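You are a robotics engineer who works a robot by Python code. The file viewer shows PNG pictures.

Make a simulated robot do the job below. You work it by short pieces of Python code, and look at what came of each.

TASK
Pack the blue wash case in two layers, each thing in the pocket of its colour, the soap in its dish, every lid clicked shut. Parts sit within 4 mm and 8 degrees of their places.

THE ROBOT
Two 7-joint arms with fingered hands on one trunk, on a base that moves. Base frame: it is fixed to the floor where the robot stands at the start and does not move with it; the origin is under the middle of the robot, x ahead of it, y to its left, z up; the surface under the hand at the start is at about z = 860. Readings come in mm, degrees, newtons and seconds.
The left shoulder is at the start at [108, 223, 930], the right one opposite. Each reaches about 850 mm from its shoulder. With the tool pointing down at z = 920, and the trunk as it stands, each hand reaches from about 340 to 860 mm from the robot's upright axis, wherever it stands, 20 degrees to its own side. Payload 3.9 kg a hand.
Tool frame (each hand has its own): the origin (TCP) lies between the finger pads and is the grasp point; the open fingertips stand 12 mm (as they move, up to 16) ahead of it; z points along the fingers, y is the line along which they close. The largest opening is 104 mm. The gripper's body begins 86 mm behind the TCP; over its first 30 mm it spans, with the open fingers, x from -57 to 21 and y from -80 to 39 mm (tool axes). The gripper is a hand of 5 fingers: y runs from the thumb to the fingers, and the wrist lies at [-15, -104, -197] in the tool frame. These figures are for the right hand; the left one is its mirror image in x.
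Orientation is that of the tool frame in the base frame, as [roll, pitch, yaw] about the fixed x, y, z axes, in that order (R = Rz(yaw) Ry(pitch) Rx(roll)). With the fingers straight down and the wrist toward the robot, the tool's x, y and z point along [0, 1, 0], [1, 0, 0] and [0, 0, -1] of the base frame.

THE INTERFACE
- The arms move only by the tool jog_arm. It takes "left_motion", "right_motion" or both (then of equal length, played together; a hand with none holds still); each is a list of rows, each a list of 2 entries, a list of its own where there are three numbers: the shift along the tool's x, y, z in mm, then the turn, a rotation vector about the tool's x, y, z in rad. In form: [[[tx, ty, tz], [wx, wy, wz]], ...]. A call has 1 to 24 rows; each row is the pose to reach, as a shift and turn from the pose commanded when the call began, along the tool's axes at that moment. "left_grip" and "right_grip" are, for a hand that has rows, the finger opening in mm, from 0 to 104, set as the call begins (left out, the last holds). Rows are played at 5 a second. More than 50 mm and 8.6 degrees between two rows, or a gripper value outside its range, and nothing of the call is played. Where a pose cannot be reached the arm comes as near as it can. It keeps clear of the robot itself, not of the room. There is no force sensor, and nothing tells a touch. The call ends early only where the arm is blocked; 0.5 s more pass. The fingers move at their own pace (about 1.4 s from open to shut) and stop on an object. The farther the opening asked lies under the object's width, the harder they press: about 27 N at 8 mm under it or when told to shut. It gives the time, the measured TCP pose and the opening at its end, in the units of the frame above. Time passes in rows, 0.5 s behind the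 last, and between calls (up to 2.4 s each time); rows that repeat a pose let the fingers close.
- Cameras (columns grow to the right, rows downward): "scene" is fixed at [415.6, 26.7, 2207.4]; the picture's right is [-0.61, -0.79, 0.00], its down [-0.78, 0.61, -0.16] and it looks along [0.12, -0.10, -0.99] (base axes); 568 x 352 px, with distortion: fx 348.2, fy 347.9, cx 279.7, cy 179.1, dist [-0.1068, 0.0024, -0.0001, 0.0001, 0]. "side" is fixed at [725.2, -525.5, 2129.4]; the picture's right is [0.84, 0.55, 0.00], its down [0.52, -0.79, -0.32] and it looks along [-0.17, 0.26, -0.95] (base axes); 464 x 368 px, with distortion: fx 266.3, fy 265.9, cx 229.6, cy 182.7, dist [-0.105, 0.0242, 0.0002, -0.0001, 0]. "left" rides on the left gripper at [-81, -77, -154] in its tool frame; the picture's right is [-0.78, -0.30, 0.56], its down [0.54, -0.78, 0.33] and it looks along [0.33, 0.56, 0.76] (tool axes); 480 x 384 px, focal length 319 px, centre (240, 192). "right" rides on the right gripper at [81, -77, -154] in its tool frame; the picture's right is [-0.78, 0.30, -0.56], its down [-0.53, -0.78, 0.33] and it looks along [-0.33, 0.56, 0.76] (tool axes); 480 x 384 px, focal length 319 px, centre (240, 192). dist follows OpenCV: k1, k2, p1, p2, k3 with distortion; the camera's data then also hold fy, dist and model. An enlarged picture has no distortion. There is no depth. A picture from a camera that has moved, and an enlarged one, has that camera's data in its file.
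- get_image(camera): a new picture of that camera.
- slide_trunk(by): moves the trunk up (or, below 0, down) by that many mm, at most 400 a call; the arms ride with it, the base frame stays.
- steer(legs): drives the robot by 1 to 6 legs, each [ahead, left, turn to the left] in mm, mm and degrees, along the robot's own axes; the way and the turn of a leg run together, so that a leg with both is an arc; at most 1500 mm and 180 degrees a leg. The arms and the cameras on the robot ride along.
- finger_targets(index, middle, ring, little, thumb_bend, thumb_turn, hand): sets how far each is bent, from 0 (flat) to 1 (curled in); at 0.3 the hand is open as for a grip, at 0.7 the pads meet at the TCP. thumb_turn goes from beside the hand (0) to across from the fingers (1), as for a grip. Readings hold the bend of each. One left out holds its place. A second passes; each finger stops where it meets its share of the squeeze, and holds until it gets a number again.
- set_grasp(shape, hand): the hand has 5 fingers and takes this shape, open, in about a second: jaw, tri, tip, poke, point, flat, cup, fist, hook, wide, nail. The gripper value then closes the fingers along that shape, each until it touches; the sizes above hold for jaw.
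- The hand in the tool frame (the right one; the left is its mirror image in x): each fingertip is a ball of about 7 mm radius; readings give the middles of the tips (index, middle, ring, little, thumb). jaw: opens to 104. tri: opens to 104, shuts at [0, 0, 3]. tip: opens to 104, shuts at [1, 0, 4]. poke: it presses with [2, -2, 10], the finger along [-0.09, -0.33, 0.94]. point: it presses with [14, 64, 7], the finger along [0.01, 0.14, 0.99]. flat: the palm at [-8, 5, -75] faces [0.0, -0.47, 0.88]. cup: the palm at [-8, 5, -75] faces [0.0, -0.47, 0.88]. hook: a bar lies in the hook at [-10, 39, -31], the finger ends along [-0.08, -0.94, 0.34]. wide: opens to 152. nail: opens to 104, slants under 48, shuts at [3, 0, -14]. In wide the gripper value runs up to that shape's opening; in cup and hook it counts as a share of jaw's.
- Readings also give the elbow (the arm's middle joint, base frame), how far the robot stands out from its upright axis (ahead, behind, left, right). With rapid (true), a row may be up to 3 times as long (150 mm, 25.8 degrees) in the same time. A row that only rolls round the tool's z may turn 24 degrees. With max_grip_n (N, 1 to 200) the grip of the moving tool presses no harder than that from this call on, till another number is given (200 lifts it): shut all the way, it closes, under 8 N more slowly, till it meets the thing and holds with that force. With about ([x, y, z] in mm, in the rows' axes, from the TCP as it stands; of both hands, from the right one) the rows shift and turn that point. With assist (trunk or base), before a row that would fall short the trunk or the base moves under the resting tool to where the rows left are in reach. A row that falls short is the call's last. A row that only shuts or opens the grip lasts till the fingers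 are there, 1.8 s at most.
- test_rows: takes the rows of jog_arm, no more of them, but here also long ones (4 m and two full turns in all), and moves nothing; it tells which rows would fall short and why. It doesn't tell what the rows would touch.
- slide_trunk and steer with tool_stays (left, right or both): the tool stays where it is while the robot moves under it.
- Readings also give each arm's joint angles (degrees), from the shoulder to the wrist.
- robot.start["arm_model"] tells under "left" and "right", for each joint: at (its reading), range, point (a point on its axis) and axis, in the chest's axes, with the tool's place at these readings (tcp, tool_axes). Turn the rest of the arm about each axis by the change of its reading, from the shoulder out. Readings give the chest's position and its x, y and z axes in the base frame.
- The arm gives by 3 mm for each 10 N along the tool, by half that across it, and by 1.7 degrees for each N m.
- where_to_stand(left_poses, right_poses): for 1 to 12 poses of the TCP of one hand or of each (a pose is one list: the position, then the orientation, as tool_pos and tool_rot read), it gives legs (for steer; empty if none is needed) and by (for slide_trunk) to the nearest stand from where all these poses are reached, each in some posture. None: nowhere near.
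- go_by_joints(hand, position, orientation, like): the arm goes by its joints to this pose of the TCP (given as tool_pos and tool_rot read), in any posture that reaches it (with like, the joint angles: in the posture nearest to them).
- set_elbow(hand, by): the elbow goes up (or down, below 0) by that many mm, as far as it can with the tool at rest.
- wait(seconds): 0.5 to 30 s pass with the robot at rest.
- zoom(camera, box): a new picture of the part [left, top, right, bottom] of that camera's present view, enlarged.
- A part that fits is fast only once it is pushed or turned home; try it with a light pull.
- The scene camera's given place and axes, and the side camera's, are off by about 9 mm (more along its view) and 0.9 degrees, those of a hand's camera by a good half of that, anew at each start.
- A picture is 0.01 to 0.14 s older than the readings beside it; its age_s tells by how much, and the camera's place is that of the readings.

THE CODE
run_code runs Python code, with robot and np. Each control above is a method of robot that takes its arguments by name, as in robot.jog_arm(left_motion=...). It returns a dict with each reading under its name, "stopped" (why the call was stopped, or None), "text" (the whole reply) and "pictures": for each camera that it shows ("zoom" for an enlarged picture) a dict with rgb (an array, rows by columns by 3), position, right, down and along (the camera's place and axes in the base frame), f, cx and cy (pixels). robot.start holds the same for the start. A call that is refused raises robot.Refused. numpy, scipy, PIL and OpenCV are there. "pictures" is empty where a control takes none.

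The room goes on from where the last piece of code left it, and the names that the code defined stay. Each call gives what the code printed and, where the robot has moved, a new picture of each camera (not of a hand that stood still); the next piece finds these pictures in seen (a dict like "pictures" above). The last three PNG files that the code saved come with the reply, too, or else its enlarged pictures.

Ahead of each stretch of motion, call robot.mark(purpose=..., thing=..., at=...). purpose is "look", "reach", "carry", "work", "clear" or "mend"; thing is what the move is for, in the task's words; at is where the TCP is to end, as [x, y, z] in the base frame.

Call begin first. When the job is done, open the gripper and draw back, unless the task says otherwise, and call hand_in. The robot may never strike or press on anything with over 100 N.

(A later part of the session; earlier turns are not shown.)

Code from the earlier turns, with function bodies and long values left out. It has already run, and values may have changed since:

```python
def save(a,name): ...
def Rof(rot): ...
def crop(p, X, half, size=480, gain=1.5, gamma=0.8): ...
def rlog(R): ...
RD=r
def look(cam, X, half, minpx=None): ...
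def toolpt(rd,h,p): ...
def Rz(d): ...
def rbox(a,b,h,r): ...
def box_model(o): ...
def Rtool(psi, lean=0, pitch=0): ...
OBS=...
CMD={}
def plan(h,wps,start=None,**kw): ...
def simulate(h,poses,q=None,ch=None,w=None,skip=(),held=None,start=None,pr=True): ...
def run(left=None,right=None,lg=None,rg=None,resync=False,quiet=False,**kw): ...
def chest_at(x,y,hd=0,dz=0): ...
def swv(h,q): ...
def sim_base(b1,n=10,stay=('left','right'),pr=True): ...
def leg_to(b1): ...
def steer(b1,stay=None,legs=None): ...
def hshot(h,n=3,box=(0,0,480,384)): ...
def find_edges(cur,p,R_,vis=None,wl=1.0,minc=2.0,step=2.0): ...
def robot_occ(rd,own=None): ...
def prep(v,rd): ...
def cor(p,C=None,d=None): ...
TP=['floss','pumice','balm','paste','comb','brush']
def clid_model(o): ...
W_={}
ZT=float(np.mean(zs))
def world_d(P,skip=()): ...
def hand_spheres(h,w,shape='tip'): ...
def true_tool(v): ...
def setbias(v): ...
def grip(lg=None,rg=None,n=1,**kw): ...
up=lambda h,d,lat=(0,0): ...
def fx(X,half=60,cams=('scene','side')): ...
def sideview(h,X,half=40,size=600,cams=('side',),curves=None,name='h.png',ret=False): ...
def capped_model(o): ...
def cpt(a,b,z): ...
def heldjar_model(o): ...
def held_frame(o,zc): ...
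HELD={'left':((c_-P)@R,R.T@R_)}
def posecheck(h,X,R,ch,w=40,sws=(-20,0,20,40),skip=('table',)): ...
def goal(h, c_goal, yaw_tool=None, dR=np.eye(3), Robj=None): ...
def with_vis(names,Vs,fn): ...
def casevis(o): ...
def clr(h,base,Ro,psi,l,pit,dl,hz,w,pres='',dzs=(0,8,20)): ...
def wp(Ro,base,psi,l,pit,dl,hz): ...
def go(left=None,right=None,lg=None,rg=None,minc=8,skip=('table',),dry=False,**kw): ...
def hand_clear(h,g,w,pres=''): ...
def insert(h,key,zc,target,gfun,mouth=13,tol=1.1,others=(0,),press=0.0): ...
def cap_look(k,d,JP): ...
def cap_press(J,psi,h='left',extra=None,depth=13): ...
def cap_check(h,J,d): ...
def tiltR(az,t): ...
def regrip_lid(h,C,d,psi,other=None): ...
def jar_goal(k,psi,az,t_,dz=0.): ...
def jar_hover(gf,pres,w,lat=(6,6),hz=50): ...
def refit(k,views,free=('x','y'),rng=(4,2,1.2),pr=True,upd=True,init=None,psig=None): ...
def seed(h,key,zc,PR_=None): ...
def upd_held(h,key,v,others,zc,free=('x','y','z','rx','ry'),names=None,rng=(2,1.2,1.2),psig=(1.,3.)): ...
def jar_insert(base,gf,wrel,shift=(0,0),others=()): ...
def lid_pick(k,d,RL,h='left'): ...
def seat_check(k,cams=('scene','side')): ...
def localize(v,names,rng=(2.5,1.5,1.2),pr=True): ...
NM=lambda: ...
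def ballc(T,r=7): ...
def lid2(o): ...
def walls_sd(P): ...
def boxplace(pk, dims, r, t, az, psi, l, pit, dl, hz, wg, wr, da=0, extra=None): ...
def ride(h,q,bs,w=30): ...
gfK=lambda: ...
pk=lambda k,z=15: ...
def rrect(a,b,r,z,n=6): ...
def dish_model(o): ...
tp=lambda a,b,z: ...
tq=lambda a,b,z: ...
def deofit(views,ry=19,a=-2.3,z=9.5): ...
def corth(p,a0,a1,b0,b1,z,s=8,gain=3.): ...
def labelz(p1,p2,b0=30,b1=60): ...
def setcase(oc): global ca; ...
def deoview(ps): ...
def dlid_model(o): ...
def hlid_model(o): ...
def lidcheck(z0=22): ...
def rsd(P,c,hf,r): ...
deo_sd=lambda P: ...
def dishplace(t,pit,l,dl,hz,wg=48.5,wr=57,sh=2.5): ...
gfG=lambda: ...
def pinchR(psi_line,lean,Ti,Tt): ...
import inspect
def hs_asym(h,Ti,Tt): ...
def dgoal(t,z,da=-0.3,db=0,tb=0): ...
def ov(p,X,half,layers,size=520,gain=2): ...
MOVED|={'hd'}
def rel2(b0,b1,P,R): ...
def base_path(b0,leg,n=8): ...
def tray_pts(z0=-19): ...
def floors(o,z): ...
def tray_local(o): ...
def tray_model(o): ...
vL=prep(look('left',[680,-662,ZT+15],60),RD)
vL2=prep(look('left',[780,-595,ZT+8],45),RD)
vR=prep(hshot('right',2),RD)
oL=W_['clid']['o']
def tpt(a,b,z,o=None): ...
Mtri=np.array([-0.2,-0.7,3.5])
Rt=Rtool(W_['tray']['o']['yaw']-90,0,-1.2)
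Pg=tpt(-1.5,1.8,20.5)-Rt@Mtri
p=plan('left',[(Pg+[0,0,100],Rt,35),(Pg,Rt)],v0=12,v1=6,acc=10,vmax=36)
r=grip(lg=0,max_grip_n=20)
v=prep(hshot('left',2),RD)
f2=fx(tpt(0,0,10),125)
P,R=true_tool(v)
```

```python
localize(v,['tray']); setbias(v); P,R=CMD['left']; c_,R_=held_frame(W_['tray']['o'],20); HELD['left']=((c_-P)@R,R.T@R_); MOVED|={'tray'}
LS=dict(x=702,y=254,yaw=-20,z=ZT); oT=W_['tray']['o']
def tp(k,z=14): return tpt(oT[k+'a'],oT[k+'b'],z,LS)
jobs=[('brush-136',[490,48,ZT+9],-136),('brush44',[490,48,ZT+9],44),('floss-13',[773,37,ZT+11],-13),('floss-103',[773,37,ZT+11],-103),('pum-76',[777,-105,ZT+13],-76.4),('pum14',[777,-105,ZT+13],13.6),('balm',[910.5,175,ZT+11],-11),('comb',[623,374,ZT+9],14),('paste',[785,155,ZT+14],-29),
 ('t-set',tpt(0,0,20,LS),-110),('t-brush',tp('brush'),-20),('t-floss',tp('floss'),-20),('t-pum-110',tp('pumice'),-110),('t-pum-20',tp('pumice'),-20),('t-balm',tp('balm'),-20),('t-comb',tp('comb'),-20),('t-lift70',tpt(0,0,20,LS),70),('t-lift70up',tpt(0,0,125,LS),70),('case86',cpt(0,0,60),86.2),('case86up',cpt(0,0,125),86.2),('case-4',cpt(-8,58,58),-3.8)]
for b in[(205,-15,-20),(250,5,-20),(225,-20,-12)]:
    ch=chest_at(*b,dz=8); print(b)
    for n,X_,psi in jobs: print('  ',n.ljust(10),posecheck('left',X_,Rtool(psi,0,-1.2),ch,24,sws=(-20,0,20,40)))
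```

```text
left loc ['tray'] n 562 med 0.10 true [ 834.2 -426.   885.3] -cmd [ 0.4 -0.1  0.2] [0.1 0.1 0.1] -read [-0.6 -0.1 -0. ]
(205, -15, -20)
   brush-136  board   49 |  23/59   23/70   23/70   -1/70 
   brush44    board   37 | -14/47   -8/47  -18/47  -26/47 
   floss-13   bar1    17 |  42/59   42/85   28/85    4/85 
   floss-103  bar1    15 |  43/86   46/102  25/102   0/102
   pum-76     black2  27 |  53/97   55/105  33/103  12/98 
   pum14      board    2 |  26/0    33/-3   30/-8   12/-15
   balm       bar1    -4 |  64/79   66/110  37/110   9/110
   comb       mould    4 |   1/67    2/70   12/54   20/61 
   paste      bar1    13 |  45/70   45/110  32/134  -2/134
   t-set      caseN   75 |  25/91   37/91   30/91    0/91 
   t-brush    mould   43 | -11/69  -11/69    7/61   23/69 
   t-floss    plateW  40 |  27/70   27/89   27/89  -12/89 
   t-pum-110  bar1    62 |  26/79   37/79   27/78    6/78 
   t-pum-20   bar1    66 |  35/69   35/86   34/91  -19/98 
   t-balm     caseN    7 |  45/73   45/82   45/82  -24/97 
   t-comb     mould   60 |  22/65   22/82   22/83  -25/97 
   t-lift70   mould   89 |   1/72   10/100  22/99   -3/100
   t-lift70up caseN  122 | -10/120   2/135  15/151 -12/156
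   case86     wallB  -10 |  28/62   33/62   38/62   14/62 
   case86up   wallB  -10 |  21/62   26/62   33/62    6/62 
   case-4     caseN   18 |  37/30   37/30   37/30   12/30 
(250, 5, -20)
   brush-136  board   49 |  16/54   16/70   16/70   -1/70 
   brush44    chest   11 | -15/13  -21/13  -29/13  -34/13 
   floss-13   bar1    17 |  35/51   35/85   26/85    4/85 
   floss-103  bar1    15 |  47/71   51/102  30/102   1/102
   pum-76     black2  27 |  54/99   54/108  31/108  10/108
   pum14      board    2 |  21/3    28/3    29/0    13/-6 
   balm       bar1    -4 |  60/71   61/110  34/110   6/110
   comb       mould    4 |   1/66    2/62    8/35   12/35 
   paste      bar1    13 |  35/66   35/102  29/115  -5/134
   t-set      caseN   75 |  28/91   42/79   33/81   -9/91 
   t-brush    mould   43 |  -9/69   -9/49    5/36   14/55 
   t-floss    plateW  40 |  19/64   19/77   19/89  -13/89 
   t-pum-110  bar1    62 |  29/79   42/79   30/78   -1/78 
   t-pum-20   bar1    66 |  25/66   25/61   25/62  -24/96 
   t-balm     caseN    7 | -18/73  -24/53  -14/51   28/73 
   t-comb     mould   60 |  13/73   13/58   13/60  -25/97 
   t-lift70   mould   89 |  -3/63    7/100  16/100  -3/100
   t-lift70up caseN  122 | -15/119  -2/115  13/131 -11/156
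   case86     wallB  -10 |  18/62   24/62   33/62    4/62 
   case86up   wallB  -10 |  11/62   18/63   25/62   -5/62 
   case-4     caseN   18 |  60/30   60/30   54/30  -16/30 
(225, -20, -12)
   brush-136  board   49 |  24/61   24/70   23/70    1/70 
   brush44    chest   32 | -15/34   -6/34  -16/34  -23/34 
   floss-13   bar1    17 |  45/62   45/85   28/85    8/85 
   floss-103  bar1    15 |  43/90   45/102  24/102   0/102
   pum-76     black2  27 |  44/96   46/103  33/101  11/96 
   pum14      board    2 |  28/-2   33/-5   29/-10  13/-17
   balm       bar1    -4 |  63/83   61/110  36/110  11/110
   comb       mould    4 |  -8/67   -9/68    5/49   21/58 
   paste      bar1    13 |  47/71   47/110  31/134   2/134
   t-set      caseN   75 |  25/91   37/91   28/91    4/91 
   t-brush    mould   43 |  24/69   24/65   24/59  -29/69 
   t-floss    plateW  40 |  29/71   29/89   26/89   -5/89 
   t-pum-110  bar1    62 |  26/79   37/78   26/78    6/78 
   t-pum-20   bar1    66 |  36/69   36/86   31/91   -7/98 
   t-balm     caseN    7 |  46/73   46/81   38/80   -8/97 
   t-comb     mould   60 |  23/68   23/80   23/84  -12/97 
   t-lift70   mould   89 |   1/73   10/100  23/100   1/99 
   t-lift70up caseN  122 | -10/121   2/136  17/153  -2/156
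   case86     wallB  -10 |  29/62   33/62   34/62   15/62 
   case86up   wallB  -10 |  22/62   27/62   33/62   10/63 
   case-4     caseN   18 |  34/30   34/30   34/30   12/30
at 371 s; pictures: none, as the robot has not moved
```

```python
for b in[(205,-15,-20),(250,5,-20),(225,-20,-12),(245,-10,-8)]:
    ch=chest_at(*b,dz=8); print(b)
    for n,X_,psi,ln,pt in [('c-94',cpt(0,0,60),-93.8,0,8),('c-94',cpt(0,0,60),-93.8,-8,12),('c-94up',cpt(0,0,125),-93.8,-8,12),('c86',cpt(0,0,60),86.2,10,-1.2),('c86up',cpt(0,0,125),86.2,10,-1.2),('l70',tpt(0,0,20,LS),70,10,-1.2),('l70up',tpt(0,0,125,LS),70,10,-1.2),('brush',[490,48,ZT+9],-136,0,-1.2),('comb14',[623,374,ZT+9],14,0,-1.2),('comb-76',[623,374,ZT+9],-76,0,-1.2)]:
        print('  ',n.ljust(8),ln,pt,posecheck('left',X_,Rtool(psi,ln,pt),ch,24,sws=(-20,0,20,40)))
```

```text
(205, -15, -20)
   c-94     0 8 caseF   25 | -99/-99 -99/-99 -99/-99 -99/-99
   c-94     -8 12 caseF   32 | -99/-99 -99/-99 -99/-99 -99/-99
   c-94up   -8 12 wallL   44 | -99/-99 -99/-99 -99/-99 -99/-99
   c86      10 -1.2 caseN   18 |  30/97   36/97   39/97    8/97 
   c86up    10 -1.2 wallB   19 |  23/97   29/97   31/97   -2/97 
   l70      10 -1.2 pin1    74 |   6/62   14/79   17/78   -5/79 
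   l70up    10 -1.2 caseN  123 |  -5/114   6/118   9/135 -16/164
   brush    0 -1.2 board   49 |  23/59   23/70   23/70   -1/70 
   comb14   0 -1.2 mould    4 |   1/67    2/70   12/54   20/61 
   comb-76  0 -1.2 mould   28 |   2/93    1/68   12/57    9/66 
(250, 5, -20)
   c-94     0 8 caseF   25 | -99/-99 -99/-99 -99/-99 -99/-99
   c-94     -8 12 caseF   32 |  15/46   15/46   15/46    9/46 
   c-94up   -8 12 wallL   44 |  21/46   26/46   26/46   10/46 
   c86      10 -1.2 caseN   18 |  22/97   29/97   34/97   -2/97 
   c86up    10 -1.2 wallB   19 |  16/97   24/97   18/97  -12/97 
   l70      10 -1.2 pin1    74 |   1/61    9/79    7/79   -4/78 
   l70up    10 -1.2 caseN  123 | -11/115   0/100   9/119 -14/164
   brush    0 -1.2 board   49 |  16/54   16/70   16/70   -1/70 
   comb14   0 -1.2 mould    4 |   1/66    2/62    8/35   12/35 
   comb-76  0 -1.2 mould   28 |   8/81    8/47   17/32   15/38 
(225, -20, -12)
   c-94     0 8 caseF   25 | -99/-99 -99/-99 -99/-99 -99/-99
   c-94     -8 12 caseF   32 | -99/-99 -99/-99 -99/-99 -99/-99
   c-94up   -8 12 wallL   44 | -99/-99 -99/-99 -99/-99 -99/-99
   c86      10 -1.2 caseN   18 |  31/97   36/97   38/97   11/97 
   c86up    10 -1.2 wallB   19 |  24/97   31/97   31/97    4/97 
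   l70      10 -1.2 pin1    74 |   7/63   14/79   16/79   -1/79 
   l70up    10 -1.2 caseN  123 |  -4/115   6/119  17/137  -6/164
   brush    0 -1.2 board   49 |  24/61   24/70   23/70    1/70 
   comb14   0 -1.2 mould    4 |  -8/67   -9/68    5/49   21/58 
   comb-76  0 -1.2 mould   28 | -13/91  -19/63  -19/54    8/64 
(245, -10, -8)
   c-94     0 8 caseF   25 | -99/-99 -99/-99 -99/-99 -99/-99
   c-94     -8 12 caseF   32 | -99/-99 -99/-99 -99/-99 -99/-99
   c-94up   -8 12 wallL   44 | -99/-99 -99/-99 -99/-99 -99/-99
   c86      10 -1.2 caseN   18 |  29/97   34/97   36/97   12/97 
   c86up    10 -1.2 wallB   19 |  22/97   29/97   31/97    5/97 
   l70      10 -1.2 pin1    74 |   5/70   13/79   14/79    0/78 
   l70up    10 -1.2 caseN  123 |  -6/123   5/113  19/131  -1/164
   brush    0 -1.2 board   49 |  24/60   24/70   22/70    3/70 
   comb14   0 -1.2 mould    4 | -15/68  -18/53   -5/35   18/46 
   comb-76  0 -1.2 mould   28 |  37/79   47/50   34/39  -29/50
at 371 s; pictures: none, as the robot has not moved
```

```python
B=(205,-15,-20); LS=dict(x=703,y=252,yaw=-22,z=ZT); Cn=np.array(RD['robot x, y, heading'])
t_,Rr=HELD['left']; Vt=t_+tray_pts(0)@Rr.T; hsT=np.c_[Vt,np.zeros(len(Vt))]
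g1=goal('left',[812,-415,1020],Robj=Rz(-5))
p=plan('left',[up('left',110,(3,0))+(50,),g1],v0=7,v1=8,acc=9,vmax=32)
s=simulate('left',p,w=12,held=hsT,skip=('table',)); q=s['q']; print('sw',swv('left',q))
bs=base_path(Cn,leg_to(B),6)
for b in bs:
    P_,R_=rel2(Cn,b,*g1); V=P_+Vt@R_.T; D=world_d(V); k=sorted(D,key=lambda k:D[k].min())[:2]; print(np.round(b),P_.round(0),[(kk,round(D[kk].min())) for kk in k])
print(ride('left',q,[tuple(np.round(b).astype(int).tolist()) for b in bs]))
gB=rel2(Cn,B,*g1); gs=goal('left',[LS['x'],LS['y'],ZT+25],Robj=Rz(LS['yaw']))
p2=plan('left',[goal('left',[770,60,1000],Robj=Rz(-10))+(80,),goal('left',[LS['x'],LS['y']-10,ZT+110],Robj=Rz(LS['yaw']))+(50,),gs],start=gB,v0=10,v1=6,acc=10,vmax=36)
s2=simulate('left',p2,q=q,ch=chest_at(*B,dz=8),w=12,held=hsT,start=gB,skip=('table',)); print('sw',swv('left',s2['q']))
```

```text
left rows 10 ikerr 0.2 jm 28 q [  98.   31. -107.   69.  122.  -47.  -34.] elb [ 716.  -35. 1284.] | hand-wallB 23@3, hand-board 37@3, hand-struts 37@0, arm-board 39@0, hand-bbase 45@0
sw 14.404165434770114
[ 253. -171.  -35.] [ 811. -416. 1044.] [('struts', 57), ('wallB', 69)]
[ 247. -139.  -32.] [ 817. -355. 1044.] [('struts', 62), ('wallB', 70)]
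[ 239. -107.  -29.] [ 819. -294. 1044.] [('struts', 65), ('wallB', 65)]
[229. -76. -26.] [ 818. -232. 1044.] [('wallB', 63), ('struts', 78)]
[218. -45. -23.] [ 814. -171. 1044.] [('wallB', 65), ('struts', 88)]
[205. -15. -20.] [ 807. -110. 1044.] [('wallB', 70), ('struts', 93)]
(253, -171, -35): arm-wallB 63 hand-wallB 61 | (247, -139, -32): arm-wallB 65 hand-wallB 63 | (239, -107, -29): arm-wallB 71 hand-wallB 69 | (229, -76, -26): arm-wallB 80 hand-wallB 78 | (218, -45, -23): arm-wallB 91 hand-wallB 84 | (205, -15, -20): arm-wallB 107 hand-board 90
left rows 16 ikerr 0.1 jm 31 q [  82.   75. -106.   80.  133.  -69. -103.] elb [ 497.  445. 1228.] | hand-plateW 18@13, hand-rackbase 22@15, hand-mould 29@15, hand-caseN 30@15, hand-caseR 30@15
sw 18.020450197853293
at 371 s; pictures: none, as the robot has not moved
```

```python
robot.mark(purpose='carry',thing='tray (upper layer)',at=goal('left',[LS['x'],LS['y'],ZT],Robj=Rz(LS['yaw']))[0].round(1).tolist())
r=run(left=p); print(r['left_fingertips'],'sw',swv('left',np.array(r['left_joint angles'])))
seed('left','tray',20); v=prep(hshot('left',2),RD); f2=fx(toolpt(RD,'left',[0,0,20]),135)
o=refit('tray',f2+[v],free=('x','y','z','rx','ry','yaw'),rng=(4,2,1.2,1.2))
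print(ride('left',np.array(r['left_joint angles']),[tuple(np.round(b).astype(int).tolist()) for b in bs])); sim_base(B,stay=('right',));
save(np.hstack([ov(p_,[o['x'],o['y'],o['z']+10],115,[(tray_model(o),(255,0,0))],560,1.5) for p_ in f2+[v]]),'h.png')
```

```text
t 373.6 left [809.6, -417.4, 1042.3] err [-1.5 -1.3 -1.9] [-0.1 -0.3  0. ] w 5.0 q [  98.   32. -107.   69.  121.  -47.  -34.] elb [ 713.  -34. 1279.] chest z 1246.0
[[-8.3, 8.2, 4.2], [8.4, 8.1, 2.4], [25.5, -4.3, -65.0], [37.7, -5.5, -71.4], [-0.7, -13.7, 3.2]] sw 14.07922424688178
tray {'x': 810.5, 'y': -414.9, 'z': 1019.8, 'rx': 1.0, 'ry': -1.8, 'yaw': -4.7} moved [0.0, 1.4, 1.7, 1.1, -1.5, 0.3] n [514, 610, 509] med 0.25 inl 0.63
(253, -171, -35): arm-wallB 64 hand-wallB 63 | (247, -139, -32): arm-wallB 66 hand-wallB 64 | (239, -107, -29): arm-wallB 72 hand-wallB 70 | (229, -76, -26): arm-wallB 81 hand-wallB 79 | (218, -45, -23): arm-wallB 93 hand-wallB 84 | (205, -15, -20): arm-wallB 108 hand-board 91
left q [  98.   32. -107.   69.  121.  -47.  -34.] err 0.0 jm 40 (np.float64(62.46732423129558), 'hand-wallB') [ 807. -110. 1047.]
right q [  82.   72.  -90.  100. -132.   78.  -94.] err 0.0 jm 32 (np.float64(61.05235442732695), 'arm-wallR') [ 499. -633. 1000.]
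at 374 s; pictures: scene, left, side, h.png
```

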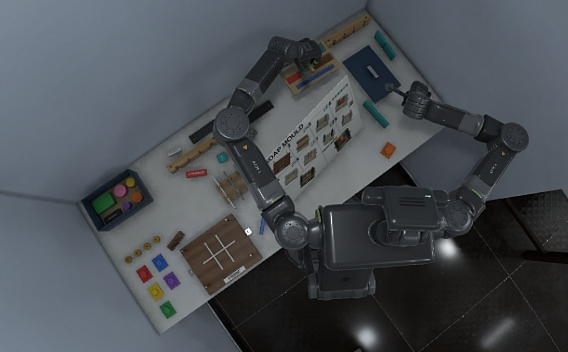

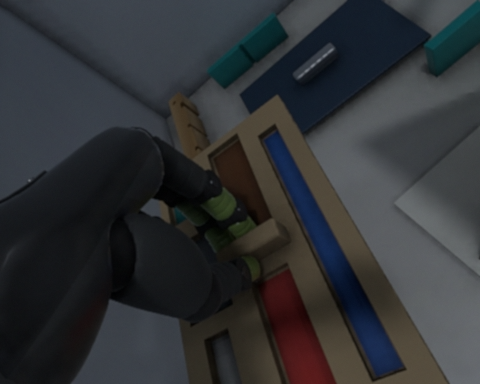

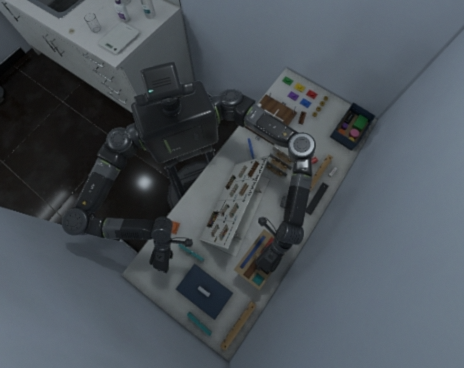

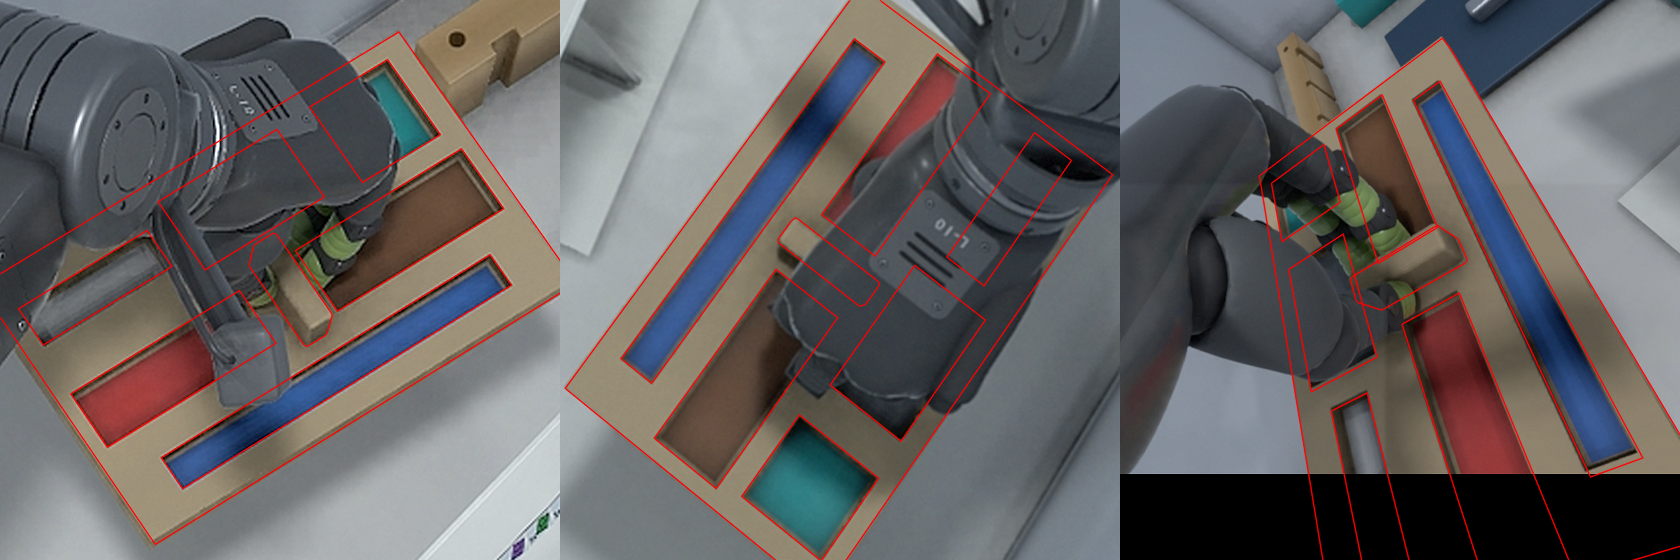

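```python
P,R=np.array(RD['left_tool_pos']),Rof(RD['left_tool_rot']); c_,R_=held_frame(o,20); HELD['left']=((c_-P)@R,R.T@R_)
r=steer(B,stay='right'); print(r['left_fingertips'],r['right_elbow'])
t_,Rr=HELD['left']; Vt=t_+tray_pts(0)@Rr.T; hsT=np.c_[Vt,np.zeros(len(Vt))]
gs=goal('left',[LS['x'],LS['y'],ZT+14],Robj=Rz(LS['yaw']))
p2=plan('left',[goal('left',[770,60,1000],Robj=Rz(-10))+(80,),goal('left',[LS['x'],LS['y'],ZT+115],Robj=Rz(LS['yaw']))+(45,),gs],v0=10,v1=6,acc=10,vmax=36)
s2=simulate('left',p2,w=12,held=hsT,skip=('table',)); 
if min(v_[0] for v_ in s2['best'].values())>12 and r['left_gripper_width']>2.5:
    r=run(left=p2); print(r['left_fingertips'],'sw',swv('left',np.array(r['left_joint angles'])))
    seed('left','tray',20); v=prep(hshot('left',3),RD); f2=fx(toolpt(RD,'left',[0,0,20]),135)
    o=upd_held('left','tray',v,f2,20,free=('x','y','z','rx','ry','yaw'),rng=(4,2,1.2,1.2),psig=(3,5))
    save(np.hstack([ov(p_,[o['x'],o['y'],o['z']+10],150,[(tray_model(o),(255,0,0))],560,1.5) for p_ in f2+[v]]),'h.png')
```

```text
base [206.2, -11.9, -20.1] stopped None chest [179.9, -7.4, 1247.9] out [662.0, 325.0, 452.0, 594.0] L [806.0, -109.5, 1042.6] R [497.8, -635.5, 999.1]
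[[-8.1, 6.8, 4.7], [7.6, 8.6, 2.3], [25.1, -4.0, -64.5], [37.7, -5.5, -71.4], [-0.7, -13.7, 3.2]] [147.0, -555.0, 1225.9]
left rows 17 ikerr 0.2 jm 29 q [  79.   73. -106.   77.  135.  -70. -105.] elb [ 506.  439. 1221.] | hand-rackbase 18@16, hand-plateW 20@15, hand-mould 28@15, hand-caseN 30@13, hand-caseR 30@13
t 382.4 left [701.6, 249.1, 896.9] err [ 0.1 -0.8 -0.7] [-0.1  0.1 -0.1] w 5.0 q [  80.   72. -105.   77.  135.  -71. -104.] elb [ 506.  436. 1218.] chest z 1244.4
[[-6.3, 6.9, 4.0], [7.6, 8.6, 2.3], [25.1, -4.0, -64.5], [37.7, -5.5, -71.4], [-0.7, -13.7, 3.2]] sw 18.61369221017078
left loc ['pumice', 'comb', 'black2', 'clid', 'bar1'] n 243 med 0.21 true [701.6 249.3 897.5] -cmd [ 0.1 -0.6 -0.1] [-0.2  0.2 -0.2] -read [-0.   0.2  0.6]
tray {'x': 702.7, 'y': 249.7, 'z': 874.2, 'rx': 0.0, 'ry': 1.2, 'yaw': -23.7} moved [-0.3, -1.7, -0.7, 0.3, 1.0, -1.5] n [604, 558, 556] med 0.10 inl 0.87
held in tool [ 1.2 -1.7 23.2] was [ 1.2 -3.4 22.4]
at 382 s; pictures: scene, left, side, h.png
```

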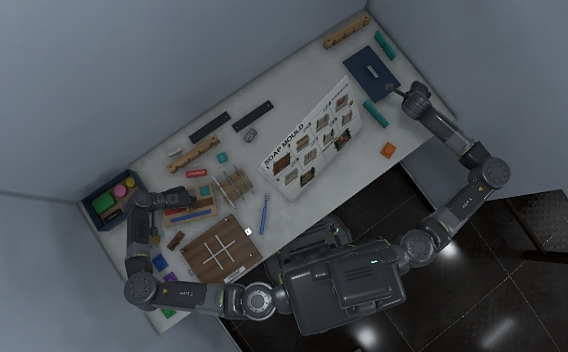

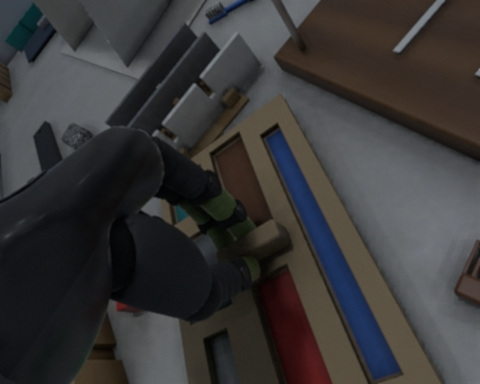

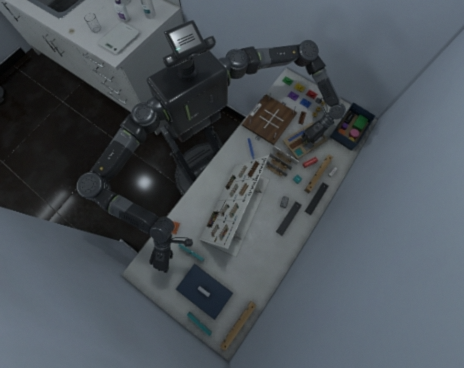

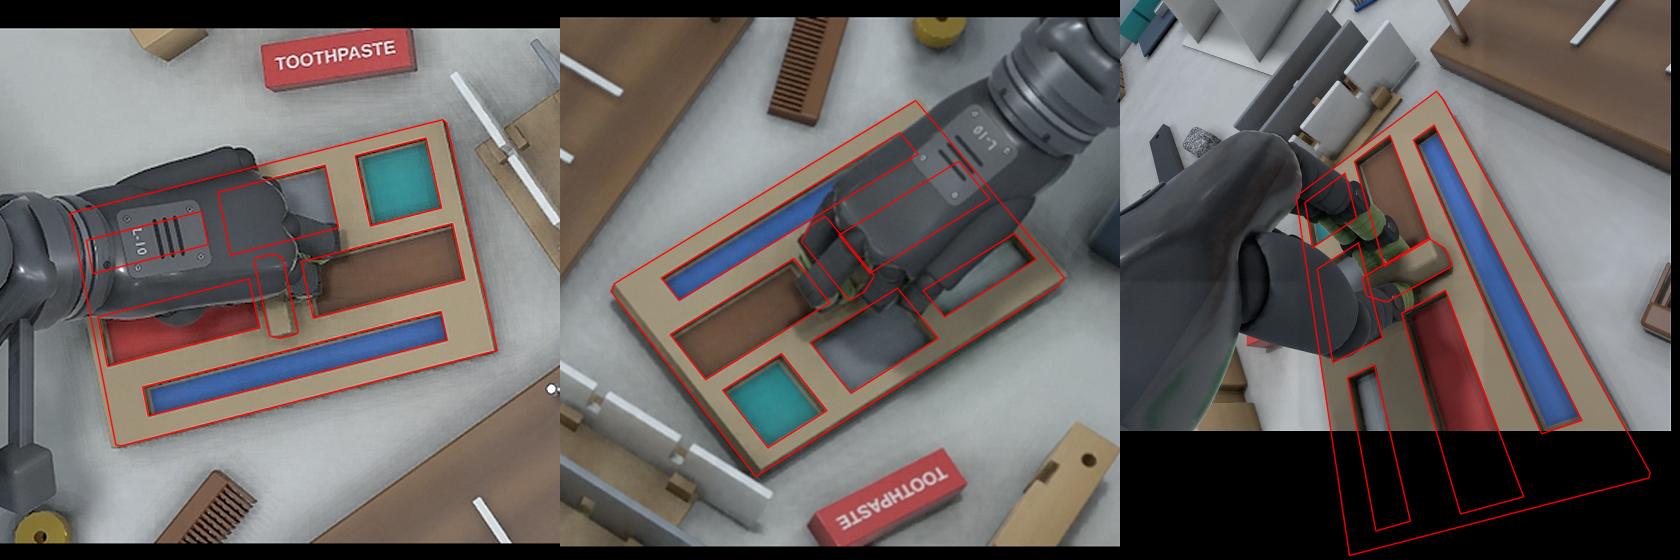

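```python
LS=dict(x=704,y=257,yaw=-22,z=ZT)
gs=goal('left',[LS['x'],LS['y'],ZT-0.5],Robj=Rz(LS['yaw']))
r=run(left=plan('left',[gs],v0=5,v1=3,acc=4))
robot.mark(purpose='clear',thing='tray (upper layer)',at=(gs[0]+[0,0,60]).round(1).tolist())
r=run(left=[gs,gs],lg=24); print(r['left_fingertips'])
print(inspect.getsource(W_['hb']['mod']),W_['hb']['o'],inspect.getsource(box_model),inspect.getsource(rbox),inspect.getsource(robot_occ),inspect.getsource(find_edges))
f2=fx(tpt(0,0,10,LS),135); v=prep(hshot('left',2),RD); localize(v,['pumice','comb','black2','bar1','brush'])
o=refit('tray',f2+[v],free=('x','y','yaw'),init=dict(x=LS['x'],y=LS['y'],z=ZT,rx=0,ry=0,yaw=-22),rng=(4,2,1.2))
save(np.hstack([ov(p_,[o['x'],o['y'],o['z']+10],150,[(tray_model(o),(255,0,0))],560,1.5) for p_ in f2+[v]]),'h.png')
```

```text
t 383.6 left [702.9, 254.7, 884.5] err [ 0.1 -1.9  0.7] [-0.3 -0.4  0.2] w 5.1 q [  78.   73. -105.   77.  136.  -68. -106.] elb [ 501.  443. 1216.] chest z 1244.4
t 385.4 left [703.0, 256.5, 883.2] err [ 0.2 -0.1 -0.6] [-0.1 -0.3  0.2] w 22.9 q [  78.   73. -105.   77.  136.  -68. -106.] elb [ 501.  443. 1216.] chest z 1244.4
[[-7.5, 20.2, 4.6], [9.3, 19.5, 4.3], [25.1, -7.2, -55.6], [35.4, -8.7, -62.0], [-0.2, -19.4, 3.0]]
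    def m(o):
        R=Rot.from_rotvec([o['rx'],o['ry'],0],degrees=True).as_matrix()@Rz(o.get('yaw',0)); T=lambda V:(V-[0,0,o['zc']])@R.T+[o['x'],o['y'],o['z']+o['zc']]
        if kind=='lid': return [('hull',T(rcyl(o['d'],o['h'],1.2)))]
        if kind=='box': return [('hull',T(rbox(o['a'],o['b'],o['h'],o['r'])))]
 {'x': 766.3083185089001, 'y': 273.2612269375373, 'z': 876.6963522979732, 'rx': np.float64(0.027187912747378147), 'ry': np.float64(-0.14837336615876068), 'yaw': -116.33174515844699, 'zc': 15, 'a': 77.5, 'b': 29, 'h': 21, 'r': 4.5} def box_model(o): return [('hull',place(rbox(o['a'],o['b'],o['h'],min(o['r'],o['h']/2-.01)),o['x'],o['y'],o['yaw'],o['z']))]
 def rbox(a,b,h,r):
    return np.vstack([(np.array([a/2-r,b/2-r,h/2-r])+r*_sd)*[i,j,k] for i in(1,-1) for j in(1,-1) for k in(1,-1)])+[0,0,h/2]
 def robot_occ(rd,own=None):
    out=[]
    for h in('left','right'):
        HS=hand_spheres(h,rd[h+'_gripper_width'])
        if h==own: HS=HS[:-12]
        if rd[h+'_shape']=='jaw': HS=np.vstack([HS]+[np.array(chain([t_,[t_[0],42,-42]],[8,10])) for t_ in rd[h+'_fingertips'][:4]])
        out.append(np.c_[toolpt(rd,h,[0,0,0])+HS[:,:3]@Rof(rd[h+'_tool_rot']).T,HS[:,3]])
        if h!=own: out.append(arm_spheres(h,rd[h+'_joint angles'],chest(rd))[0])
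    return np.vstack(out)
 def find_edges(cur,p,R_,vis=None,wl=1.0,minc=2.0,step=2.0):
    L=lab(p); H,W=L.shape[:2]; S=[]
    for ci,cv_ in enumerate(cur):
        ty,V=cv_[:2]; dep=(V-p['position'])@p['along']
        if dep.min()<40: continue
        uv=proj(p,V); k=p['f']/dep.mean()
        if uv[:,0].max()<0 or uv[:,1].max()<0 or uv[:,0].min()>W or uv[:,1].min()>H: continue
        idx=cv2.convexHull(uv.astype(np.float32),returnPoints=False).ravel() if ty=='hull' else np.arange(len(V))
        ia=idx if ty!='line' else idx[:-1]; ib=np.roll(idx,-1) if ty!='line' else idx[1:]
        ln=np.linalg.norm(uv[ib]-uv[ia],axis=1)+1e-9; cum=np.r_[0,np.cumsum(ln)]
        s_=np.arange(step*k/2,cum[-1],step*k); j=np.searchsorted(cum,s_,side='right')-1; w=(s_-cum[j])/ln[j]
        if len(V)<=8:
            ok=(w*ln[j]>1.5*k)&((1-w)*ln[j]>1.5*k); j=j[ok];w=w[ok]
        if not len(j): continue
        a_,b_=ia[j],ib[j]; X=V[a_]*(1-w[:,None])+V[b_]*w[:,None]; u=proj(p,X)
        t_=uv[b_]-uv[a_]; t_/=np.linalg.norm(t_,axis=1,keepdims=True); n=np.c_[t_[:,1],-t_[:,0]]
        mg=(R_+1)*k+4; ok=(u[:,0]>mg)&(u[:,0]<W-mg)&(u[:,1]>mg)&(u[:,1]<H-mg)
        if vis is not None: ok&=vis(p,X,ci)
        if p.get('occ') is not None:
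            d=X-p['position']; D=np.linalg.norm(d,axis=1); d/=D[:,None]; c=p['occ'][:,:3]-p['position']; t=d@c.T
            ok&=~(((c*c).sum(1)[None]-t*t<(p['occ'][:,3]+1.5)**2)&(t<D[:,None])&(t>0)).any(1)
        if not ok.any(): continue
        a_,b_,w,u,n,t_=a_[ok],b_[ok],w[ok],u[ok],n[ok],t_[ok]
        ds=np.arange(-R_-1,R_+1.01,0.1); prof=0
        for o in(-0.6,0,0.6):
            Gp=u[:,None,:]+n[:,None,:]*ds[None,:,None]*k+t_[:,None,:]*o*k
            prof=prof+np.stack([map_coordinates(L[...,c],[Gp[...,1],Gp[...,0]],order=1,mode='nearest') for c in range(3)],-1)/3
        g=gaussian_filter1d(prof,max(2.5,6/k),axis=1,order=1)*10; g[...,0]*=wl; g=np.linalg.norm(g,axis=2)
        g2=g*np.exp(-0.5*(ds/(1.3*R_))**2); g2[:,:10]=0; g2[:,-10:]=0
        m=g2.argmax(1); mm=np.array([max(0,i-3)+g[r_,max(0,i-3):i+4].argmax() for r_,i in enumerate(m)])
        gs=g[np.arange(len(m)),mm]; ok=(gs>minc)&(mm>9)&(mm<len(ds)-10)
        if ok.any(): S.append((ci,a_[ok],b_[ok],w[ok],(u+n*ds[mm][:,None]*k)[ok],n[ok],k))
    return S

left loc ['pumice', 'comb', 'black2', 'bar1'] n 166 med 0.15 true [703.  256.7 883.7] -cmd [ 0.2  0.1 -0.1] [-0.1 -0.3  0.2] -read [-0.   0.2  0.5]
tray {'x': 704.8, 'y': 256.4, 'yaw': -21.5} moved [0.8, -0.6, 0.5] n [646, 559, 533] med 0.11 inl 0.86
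at 385 s; pictures: scene, left, side, h.png
```

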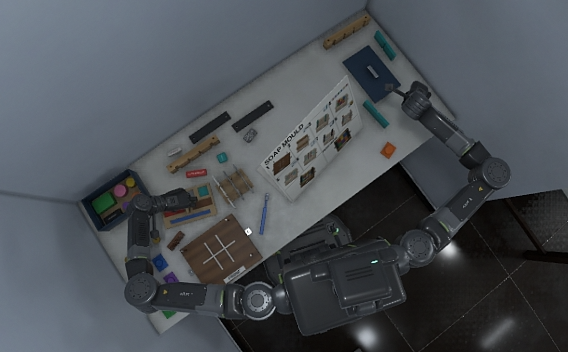

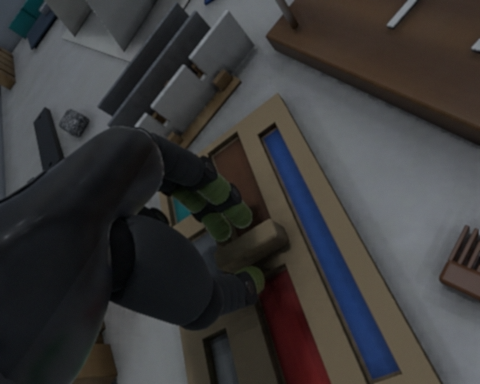

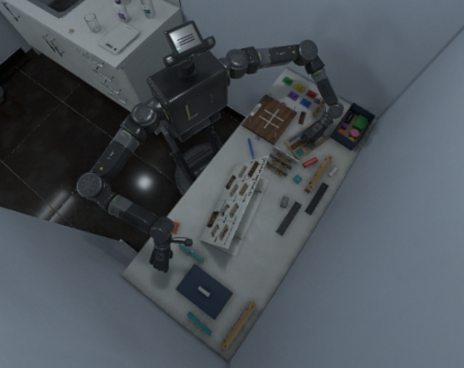

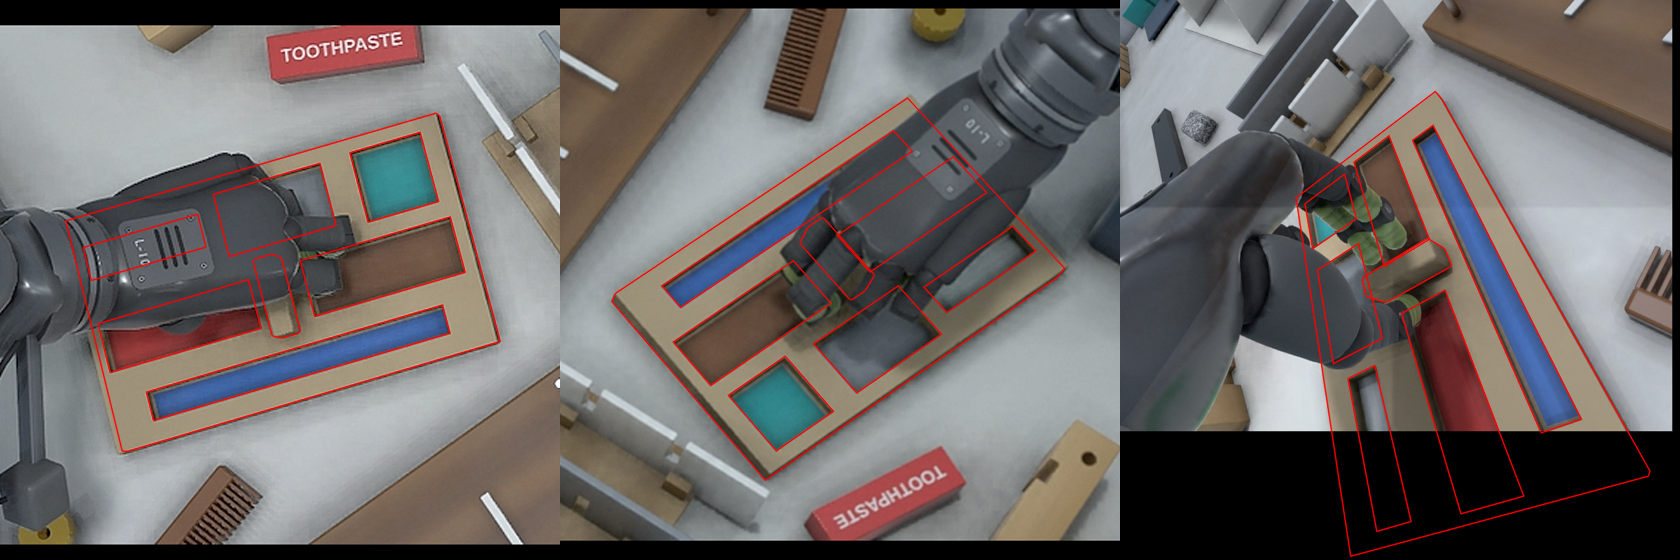

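```python
MOVED-={'tray'}; OBS['tray']=(tpt(0,0,5),[64,103,5],o['yaw']); OBS['trayh']=(tpt(-8.6,1.8,19),[21.5,6,9],o['yaw'])
rows=[[],[]]
for k in['floss','pumice','balm','comb','paste','brush']:
    X=[W_[k]['o']['x'],W_[k]['o']['y'],ZT+8]; hf=95 if k=='brush' else 45
    if k=='brush': X=[497,41,ZT+8]
    ff=fx(X,hf); oo=refit(k,ff,free=('x','y','yaw'),rng=(2,1.2),upd=False)
    for i in(0,1): rows[i].append(crop(cor(ff[i]),X,hf,320,1.2)['rgb'])
save(np.vstack([np.hstack(r_) for r_ in rows]),'h.png')
```

```text
floss {'x': 772.8, 'y': 37.3, 'yaw': -13.1} moved [-0.2, 0.0, 0.1] n [68, 66] med 0.09 inl 0.96
pumice {'x': 776.5, 'y': -104.9, 'yaw': 103.8} moved [-0.1, 0.0, 0.2] n [82, 82] med 0.28 inl 0.73
balm {'x': 910.4, 'y': 175.1, 'yaw': 79.3} moved [-0.1, 0.0, 0.1] n [70, 57] med 0.19 inl 0.62
comb {'x': 622.9, 'y': 374.4, 'yaw': 103.9} moved [0.1, -0.1, -0.0] n [110, 100] med 0.24 inl 0.77
paste {'x': 784.8, 'y': 155.1, 'yaw': 60.8} moved [-0.0, -0.1, 0.0] n [107, 105] med 0.17 inl 0.85
brush {'x': 478.0, 'y': 60.8, 'yaw': 133.9} moved [-0.1, 0.1, 0.0] n [116, 109] med 0.11 inl 0.98
at 385 s; pictures: h.png
```

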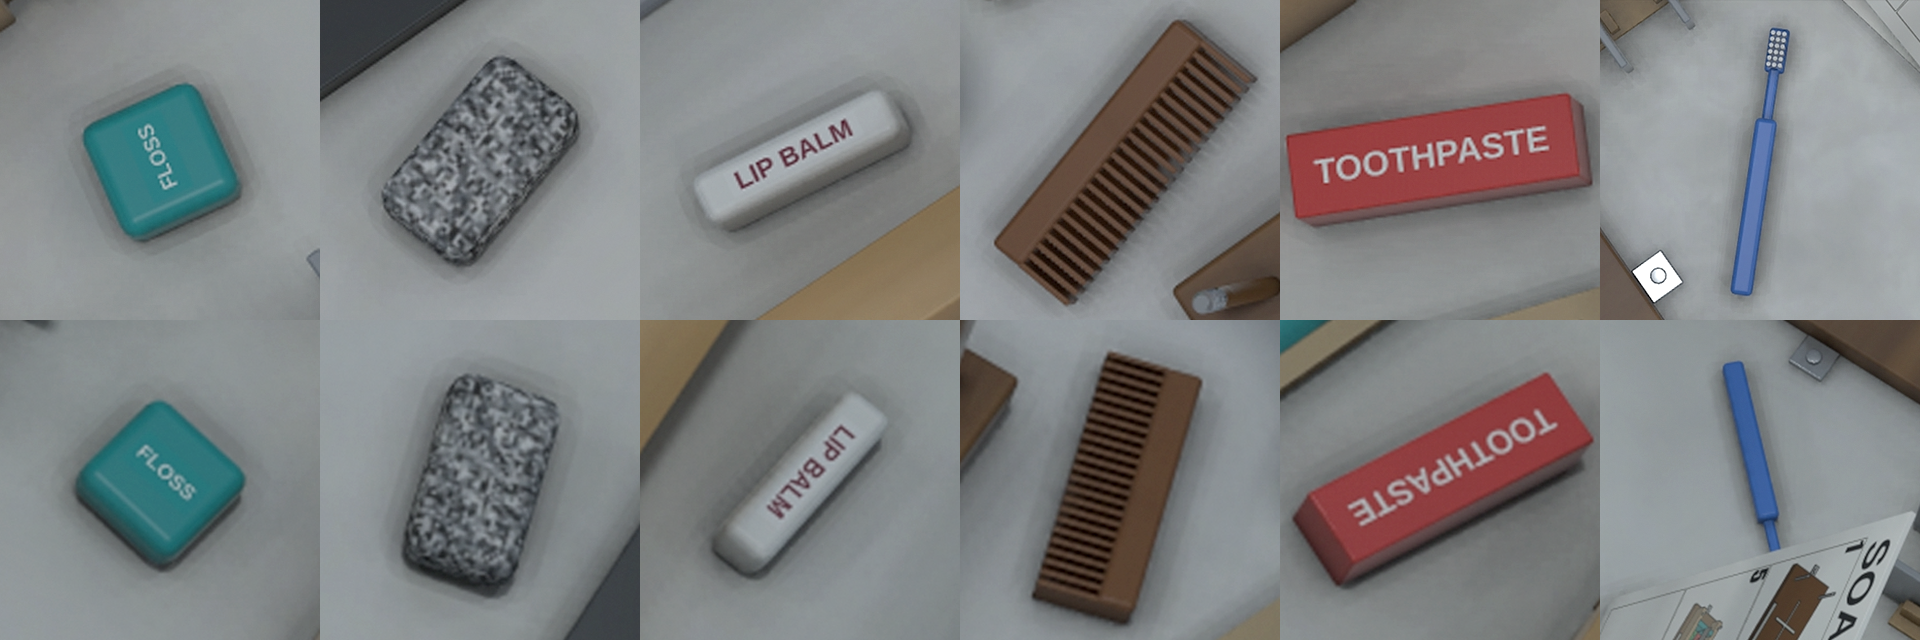

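```python
_hs0=hand_spheres if '_hs0' not in globals() else _hs0
SHP={'left':'tri','right':'tip'}
def hand_spheres(h,w,shape=None):
    S=_hs0(h,w)
    if (shape or SHP[h])=='tri':
        sg=1 if h=='left' else -1; I=S[:13].copy(); S[:13,0]+=sg*np.linspace(-8.5,0,13)
        M=I[np.linspace(0,12,10).round().astype(int)]; M[:,0]=sg*9.3; S[30:40]=M
    return S
def Mgrip(w): return np.array([0.,-1.8,3.5])
def gpose(k,psi,ht,lean=0,pitch=-1.2,off=(0,0)):
    o=W_[k]['o']; R=Rtool(psi,lean,pitch); X=np.r_[(Rz(o['yaw'])@[off[0],off[1],0])[:2]+[o['x'],o['y']],ZT+ht]; return X-R@Mgrip(0),R
def tipsin(o,PR=None,h='left'):
    P,R=PR or CMD[h]; T=P+np.array(RD[h+'_fingertips'])[[0,1,4]]@R.T; return ((T-[o['x'],o['y'],o['z']])@Rz(o['yaw'])).round(1).tolist()
def atgrasp(k,half=50,n=3):
    global v,f2
    o=W_[k]['o']; X=[o['x'],o['y'],ZT+8]; f2=fx(X,max(half,60)); v=prep(hshot('left',n),RD)
    localize(v,[n_ for n_ in NM() if n_!=k]); setbias(v); o=refit(k,f2+[v],free=('x','y','yaw'),rng=(2.5,1.5,1.2)); print('tips',tipsin(o))
    T=CMD['left'][0]+np.array(RD['left_fingertips'])[[0,1,4]]@CMD['left'][1].T
    save(np.hstack([ov(p_,X,half,[(W_[k]['mod'](o)+ballc(T),(255,0,0))],520,1.6) for p_ in f2+[v]]),'h.png')
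setbias(v)
g=gpose('floss',-103.1,11.0); P,R=CMD['left']
p=plan('left',[(P+[0,0,55],R,30),((P+g[0])/2+[15,0,85],Rtool(-108,0,-1.2),50),(g[0]+[0,0,60],g[1],30),g],v0=9,v1=5,acc=11,vmax=40)
robot.mark(purpose='reach',thing='floss',at=g[0].round(1).tolist())
r=go(left=p,lg=48,max_grip_n=12); atgrasp('floss')
```

```text
left rows 13 ikerr 0.1 jm 29 q [  78.   45. -102.   67.  132.  -54.  -81.] elb [ 594.  314. 1188.] | hand-tray 6@0, hand-trayh 16@0, hand-bar1 16@12, hand-plate2 34@10, hand-plate1 43@7
t 388.9 left [773.0, 34.5, 874.9] err [ 0.4 -1.1 -0.7] [-0.1  0.   0. ] w 45.1 q [  76.   44. -101.   66.  131.  -54.  -82.] elb [ 590.  311. 1187.] chest z 1250.0
left loc ['pumice', 'black1', 'black2', 'clid', 'bar1'] n 157 med 0.12 true [772.4  34.4 875. ] -cmd [-0.2 -1.2 -0.6] [-0.1  0.1  0.1] -read [-0.6 -0.1  0.1]
floss {'x': 772.4, 'y': 37.7, 'yaw': -11.5} moved [-0.6, 0.4, 1.7] n [38, 56] med 0.30 inl 0.77
tips [[-9.7, -34.2, 9.7], [9.6, -34.6, 10.5], [1.2, 29.2, 10.4]]
at 389 s; pictures: scene, left, side, h.png
```

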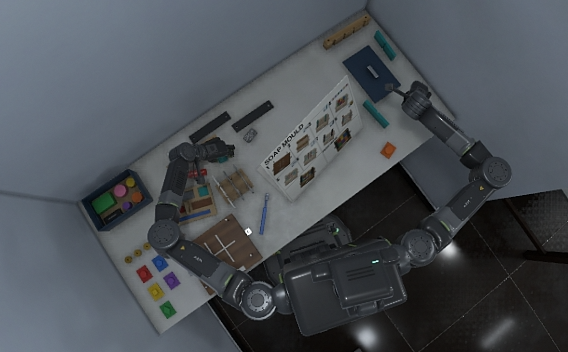

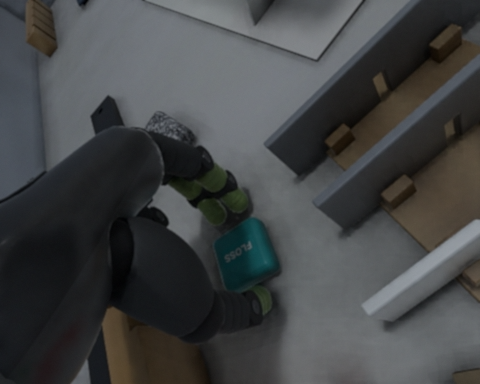

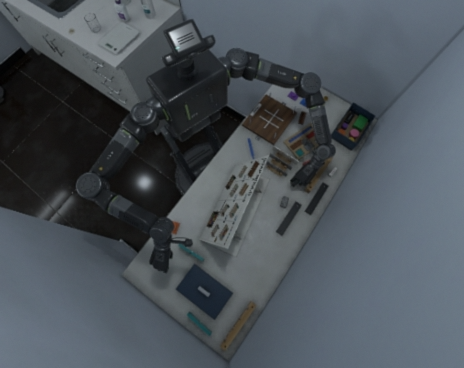

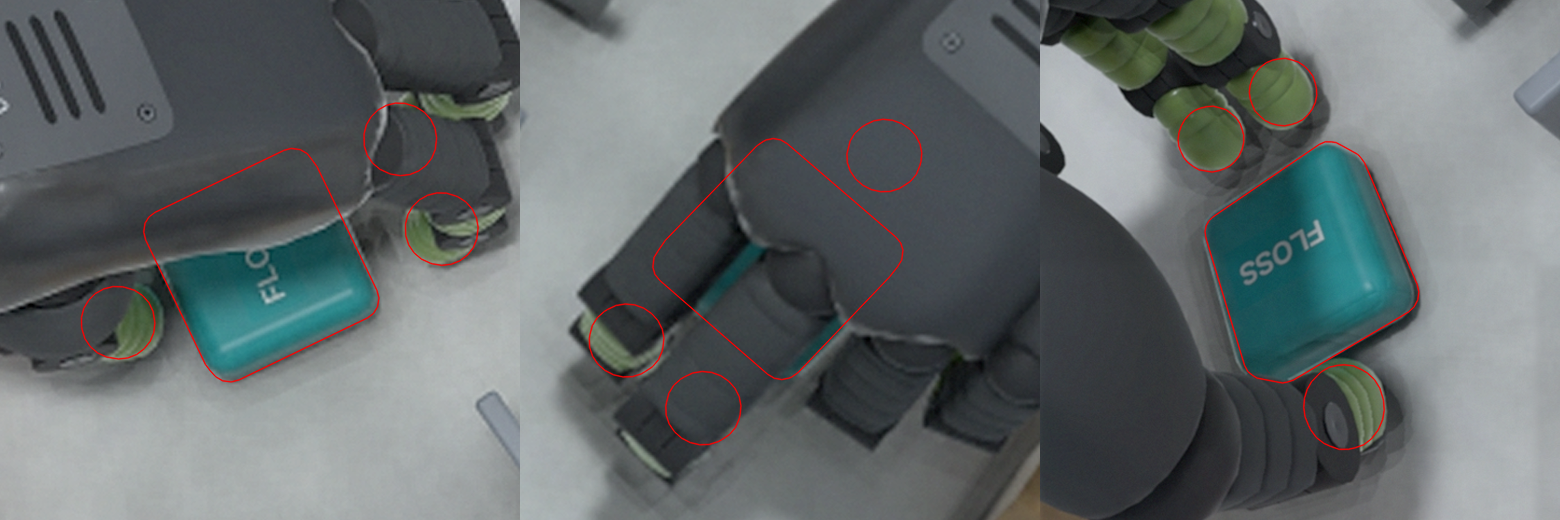

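```python
def take(k,ht):
    o=W_[k]['o']; W_['hb']['o'].update(a=o['a'],b=o['b'],h=o['h'],r=min(o.get('r',2),o['h']/2-.1),zc=ht); W_['hb']['vis']=None
    P,R=CMD['left']; T=np.array(RD['left_fingertips'])[[0,1,4]]; mid=P+R@(((T[0]+T[1])/2+T[2])/2); y=R[:,1].copy(); y[2]=0; y/=np.linalg.norm(y)
    c=np.array([o['x'],o['y'],ZT]); c=c+y*((mid-c)@y); HELD['left']=((c-P)@R,R.T@Rz(o['yaw'])); MOVED.add(k)
def pgoal(k,z,dyaw,da=0,db=0,dR=np.eye(3)):
    o=W_['tray']['o']; return goal('left',tpt(o[k+'a']+da,o[k+'b']+db,z),Robj=dR@Rz(o['yaw']+dyaw))
def tpk(k): return [tray_model(W_['tray']['o'])[1+TP.index(k)]]
def meas(k,dyaw,half=50,psig=(2.,4.),rng=(3,2,1.2,1.2),names=None,vis=None):
    global v,f2
    zc=W_['hb']['o']['zc']; seed('left','hb',zc); o=W_['hb']['o']; X=[o['x'],o['y'],o['z']+zc]; f2=fx(X,max(half,60)); v=prep(hshot('left',3),RD); W_['hb']['vis']=vis
    o=upd_held('left','hb',v,f2,zc,free=('x','y','z','rx','ry','yaw'),rng=rng,psig=psig,names=names); c_,R_=held_frame(o,zc); t=W_['tray']['o']; Rt=Rz(t['yaw'])
    print('off',((c_-tpt(t[k+'a'],t[k+'b'],0))@Rt).round(1),'rot',np.degrees(rlog(Rt.T@R_@Rz(-dyaw))).round(1),'tips',tipsin(t))
    T=CMD['left'][0]+np.array(RD['left_fingertips'])[[0,1,4]]@CMD['left'][1].T
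    save(np.hstack([ov(p_,X,half,[(W_['hb']['mod'](o)+ballc(T),(255,0,0)),(tpk(k),(255,255,0))],560,1.6) for p_ in f2+[v]]),'h.png')
W_['floss']['o'].update(x=772.9,y=37.3,yaw=-13.1); g=gpose('floss',-103.1,11.0)
r=run(left=[g,g,g],lg=17); print(r['left_fingertips'],tipsin(W_['floss']['o']))
take('floss',11); gh=pgoal('floss',14,0)
p=plan('left',[up('left',58)+(25,),(gh[0]+[0,0,50],gh[1],25),gh],v0=6,v1=5,acc=9,vmax=34)
robot.mark(purpose='carry',thing='floss',at=pgoal('floss',7,0)[0].round(1).tolist())
simulate('left',p,w=36,held=np.c_[HELD['left'][0]+rbox(35,35,14,3)@HELD['left'][1].T,np.zeros(len(rbox(35,35,14,3)))],skip=('table',))
r=run(left=p); print(r['left_fingertips']); meas('floss',0)
```

```text
t 390.0 left [772.2, 36.5, 874.5] err [-0.3  0.9 -1.1] [ 0.4 -0.2  0.1] w 27.5 q [  77.   45. -101.   66.  130.  -54.  -82.] elb [ 591.  313. 1186.] chest z 1250.0
[[-9.7, 20.9, 5.2], [8.6, 22.1, 3.5], [24.5, -7.2, -58.2], [35.8, -7.7, -64.9], [-0.1, -25.1, 3.4]] [[-9.7, -22.7, 9.8], [8.6, -23.9, 11.5], [-0.1, 23.3, 10.6]]
left rows 11 ikerr 0.2 jm 33 q [  77.   66. -103.   81.  131.  -62.  -95.] elb [ 532.  414. 1213.] | hand-tray 4@10, hand-plateW 17@10, hand-bar1 18@0, hand-rackbase 21@10, hand-plate1 24@4
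t 392.5 left [712.8, 175.2, 890.2] err [1.  1.2 0.6] [ 0.1 -0.   0.1] w 26.1 q [  78.   66. -102.   81.  131.  -62.  -95.] elb [ 530.  414. 1212.] chest z 1248.6
[[-8.5, 19.5, 4.9], [8.1, 22.2, 4.4], [24.6, -4.8, -64.8], [36.9, -5.1, -70.4], [-0.1, -25.1, 3.4]]
left loc ['paste', 'black2', 'tray', 'clid', 'bar1'] n 679 med 0.18 true [712.3 175.3 889.2] -cmd [ 0.5  1.4 -0.4] [ 0.1 -0.  -0. ] -read [-0.5  0.1 -1. ]
hb {'x': 712.8, 'y': 177.2, 'z': 876.2, 'rx': -0.4, 'ry': -1.5, 'yaw': -23.3} moved [-0.2, 0.2, 1.6, -0.5, -1.5, -1.8] n [23, 1, 49] med 0.17 inl 0.95
held in tool [ 0.1 -2.2 12.9] was [ 0.  -2.  14.5]
off [-0.   1.6 15.2] rot [ 0.2 -1.6 -1.8] tips [[28.1, -92.3, 23.6], [44.7, -95.0, 24.1], [36.6, -47.7, 24.3]]
at 393 s; pictures: scene, left, side, h.png
```

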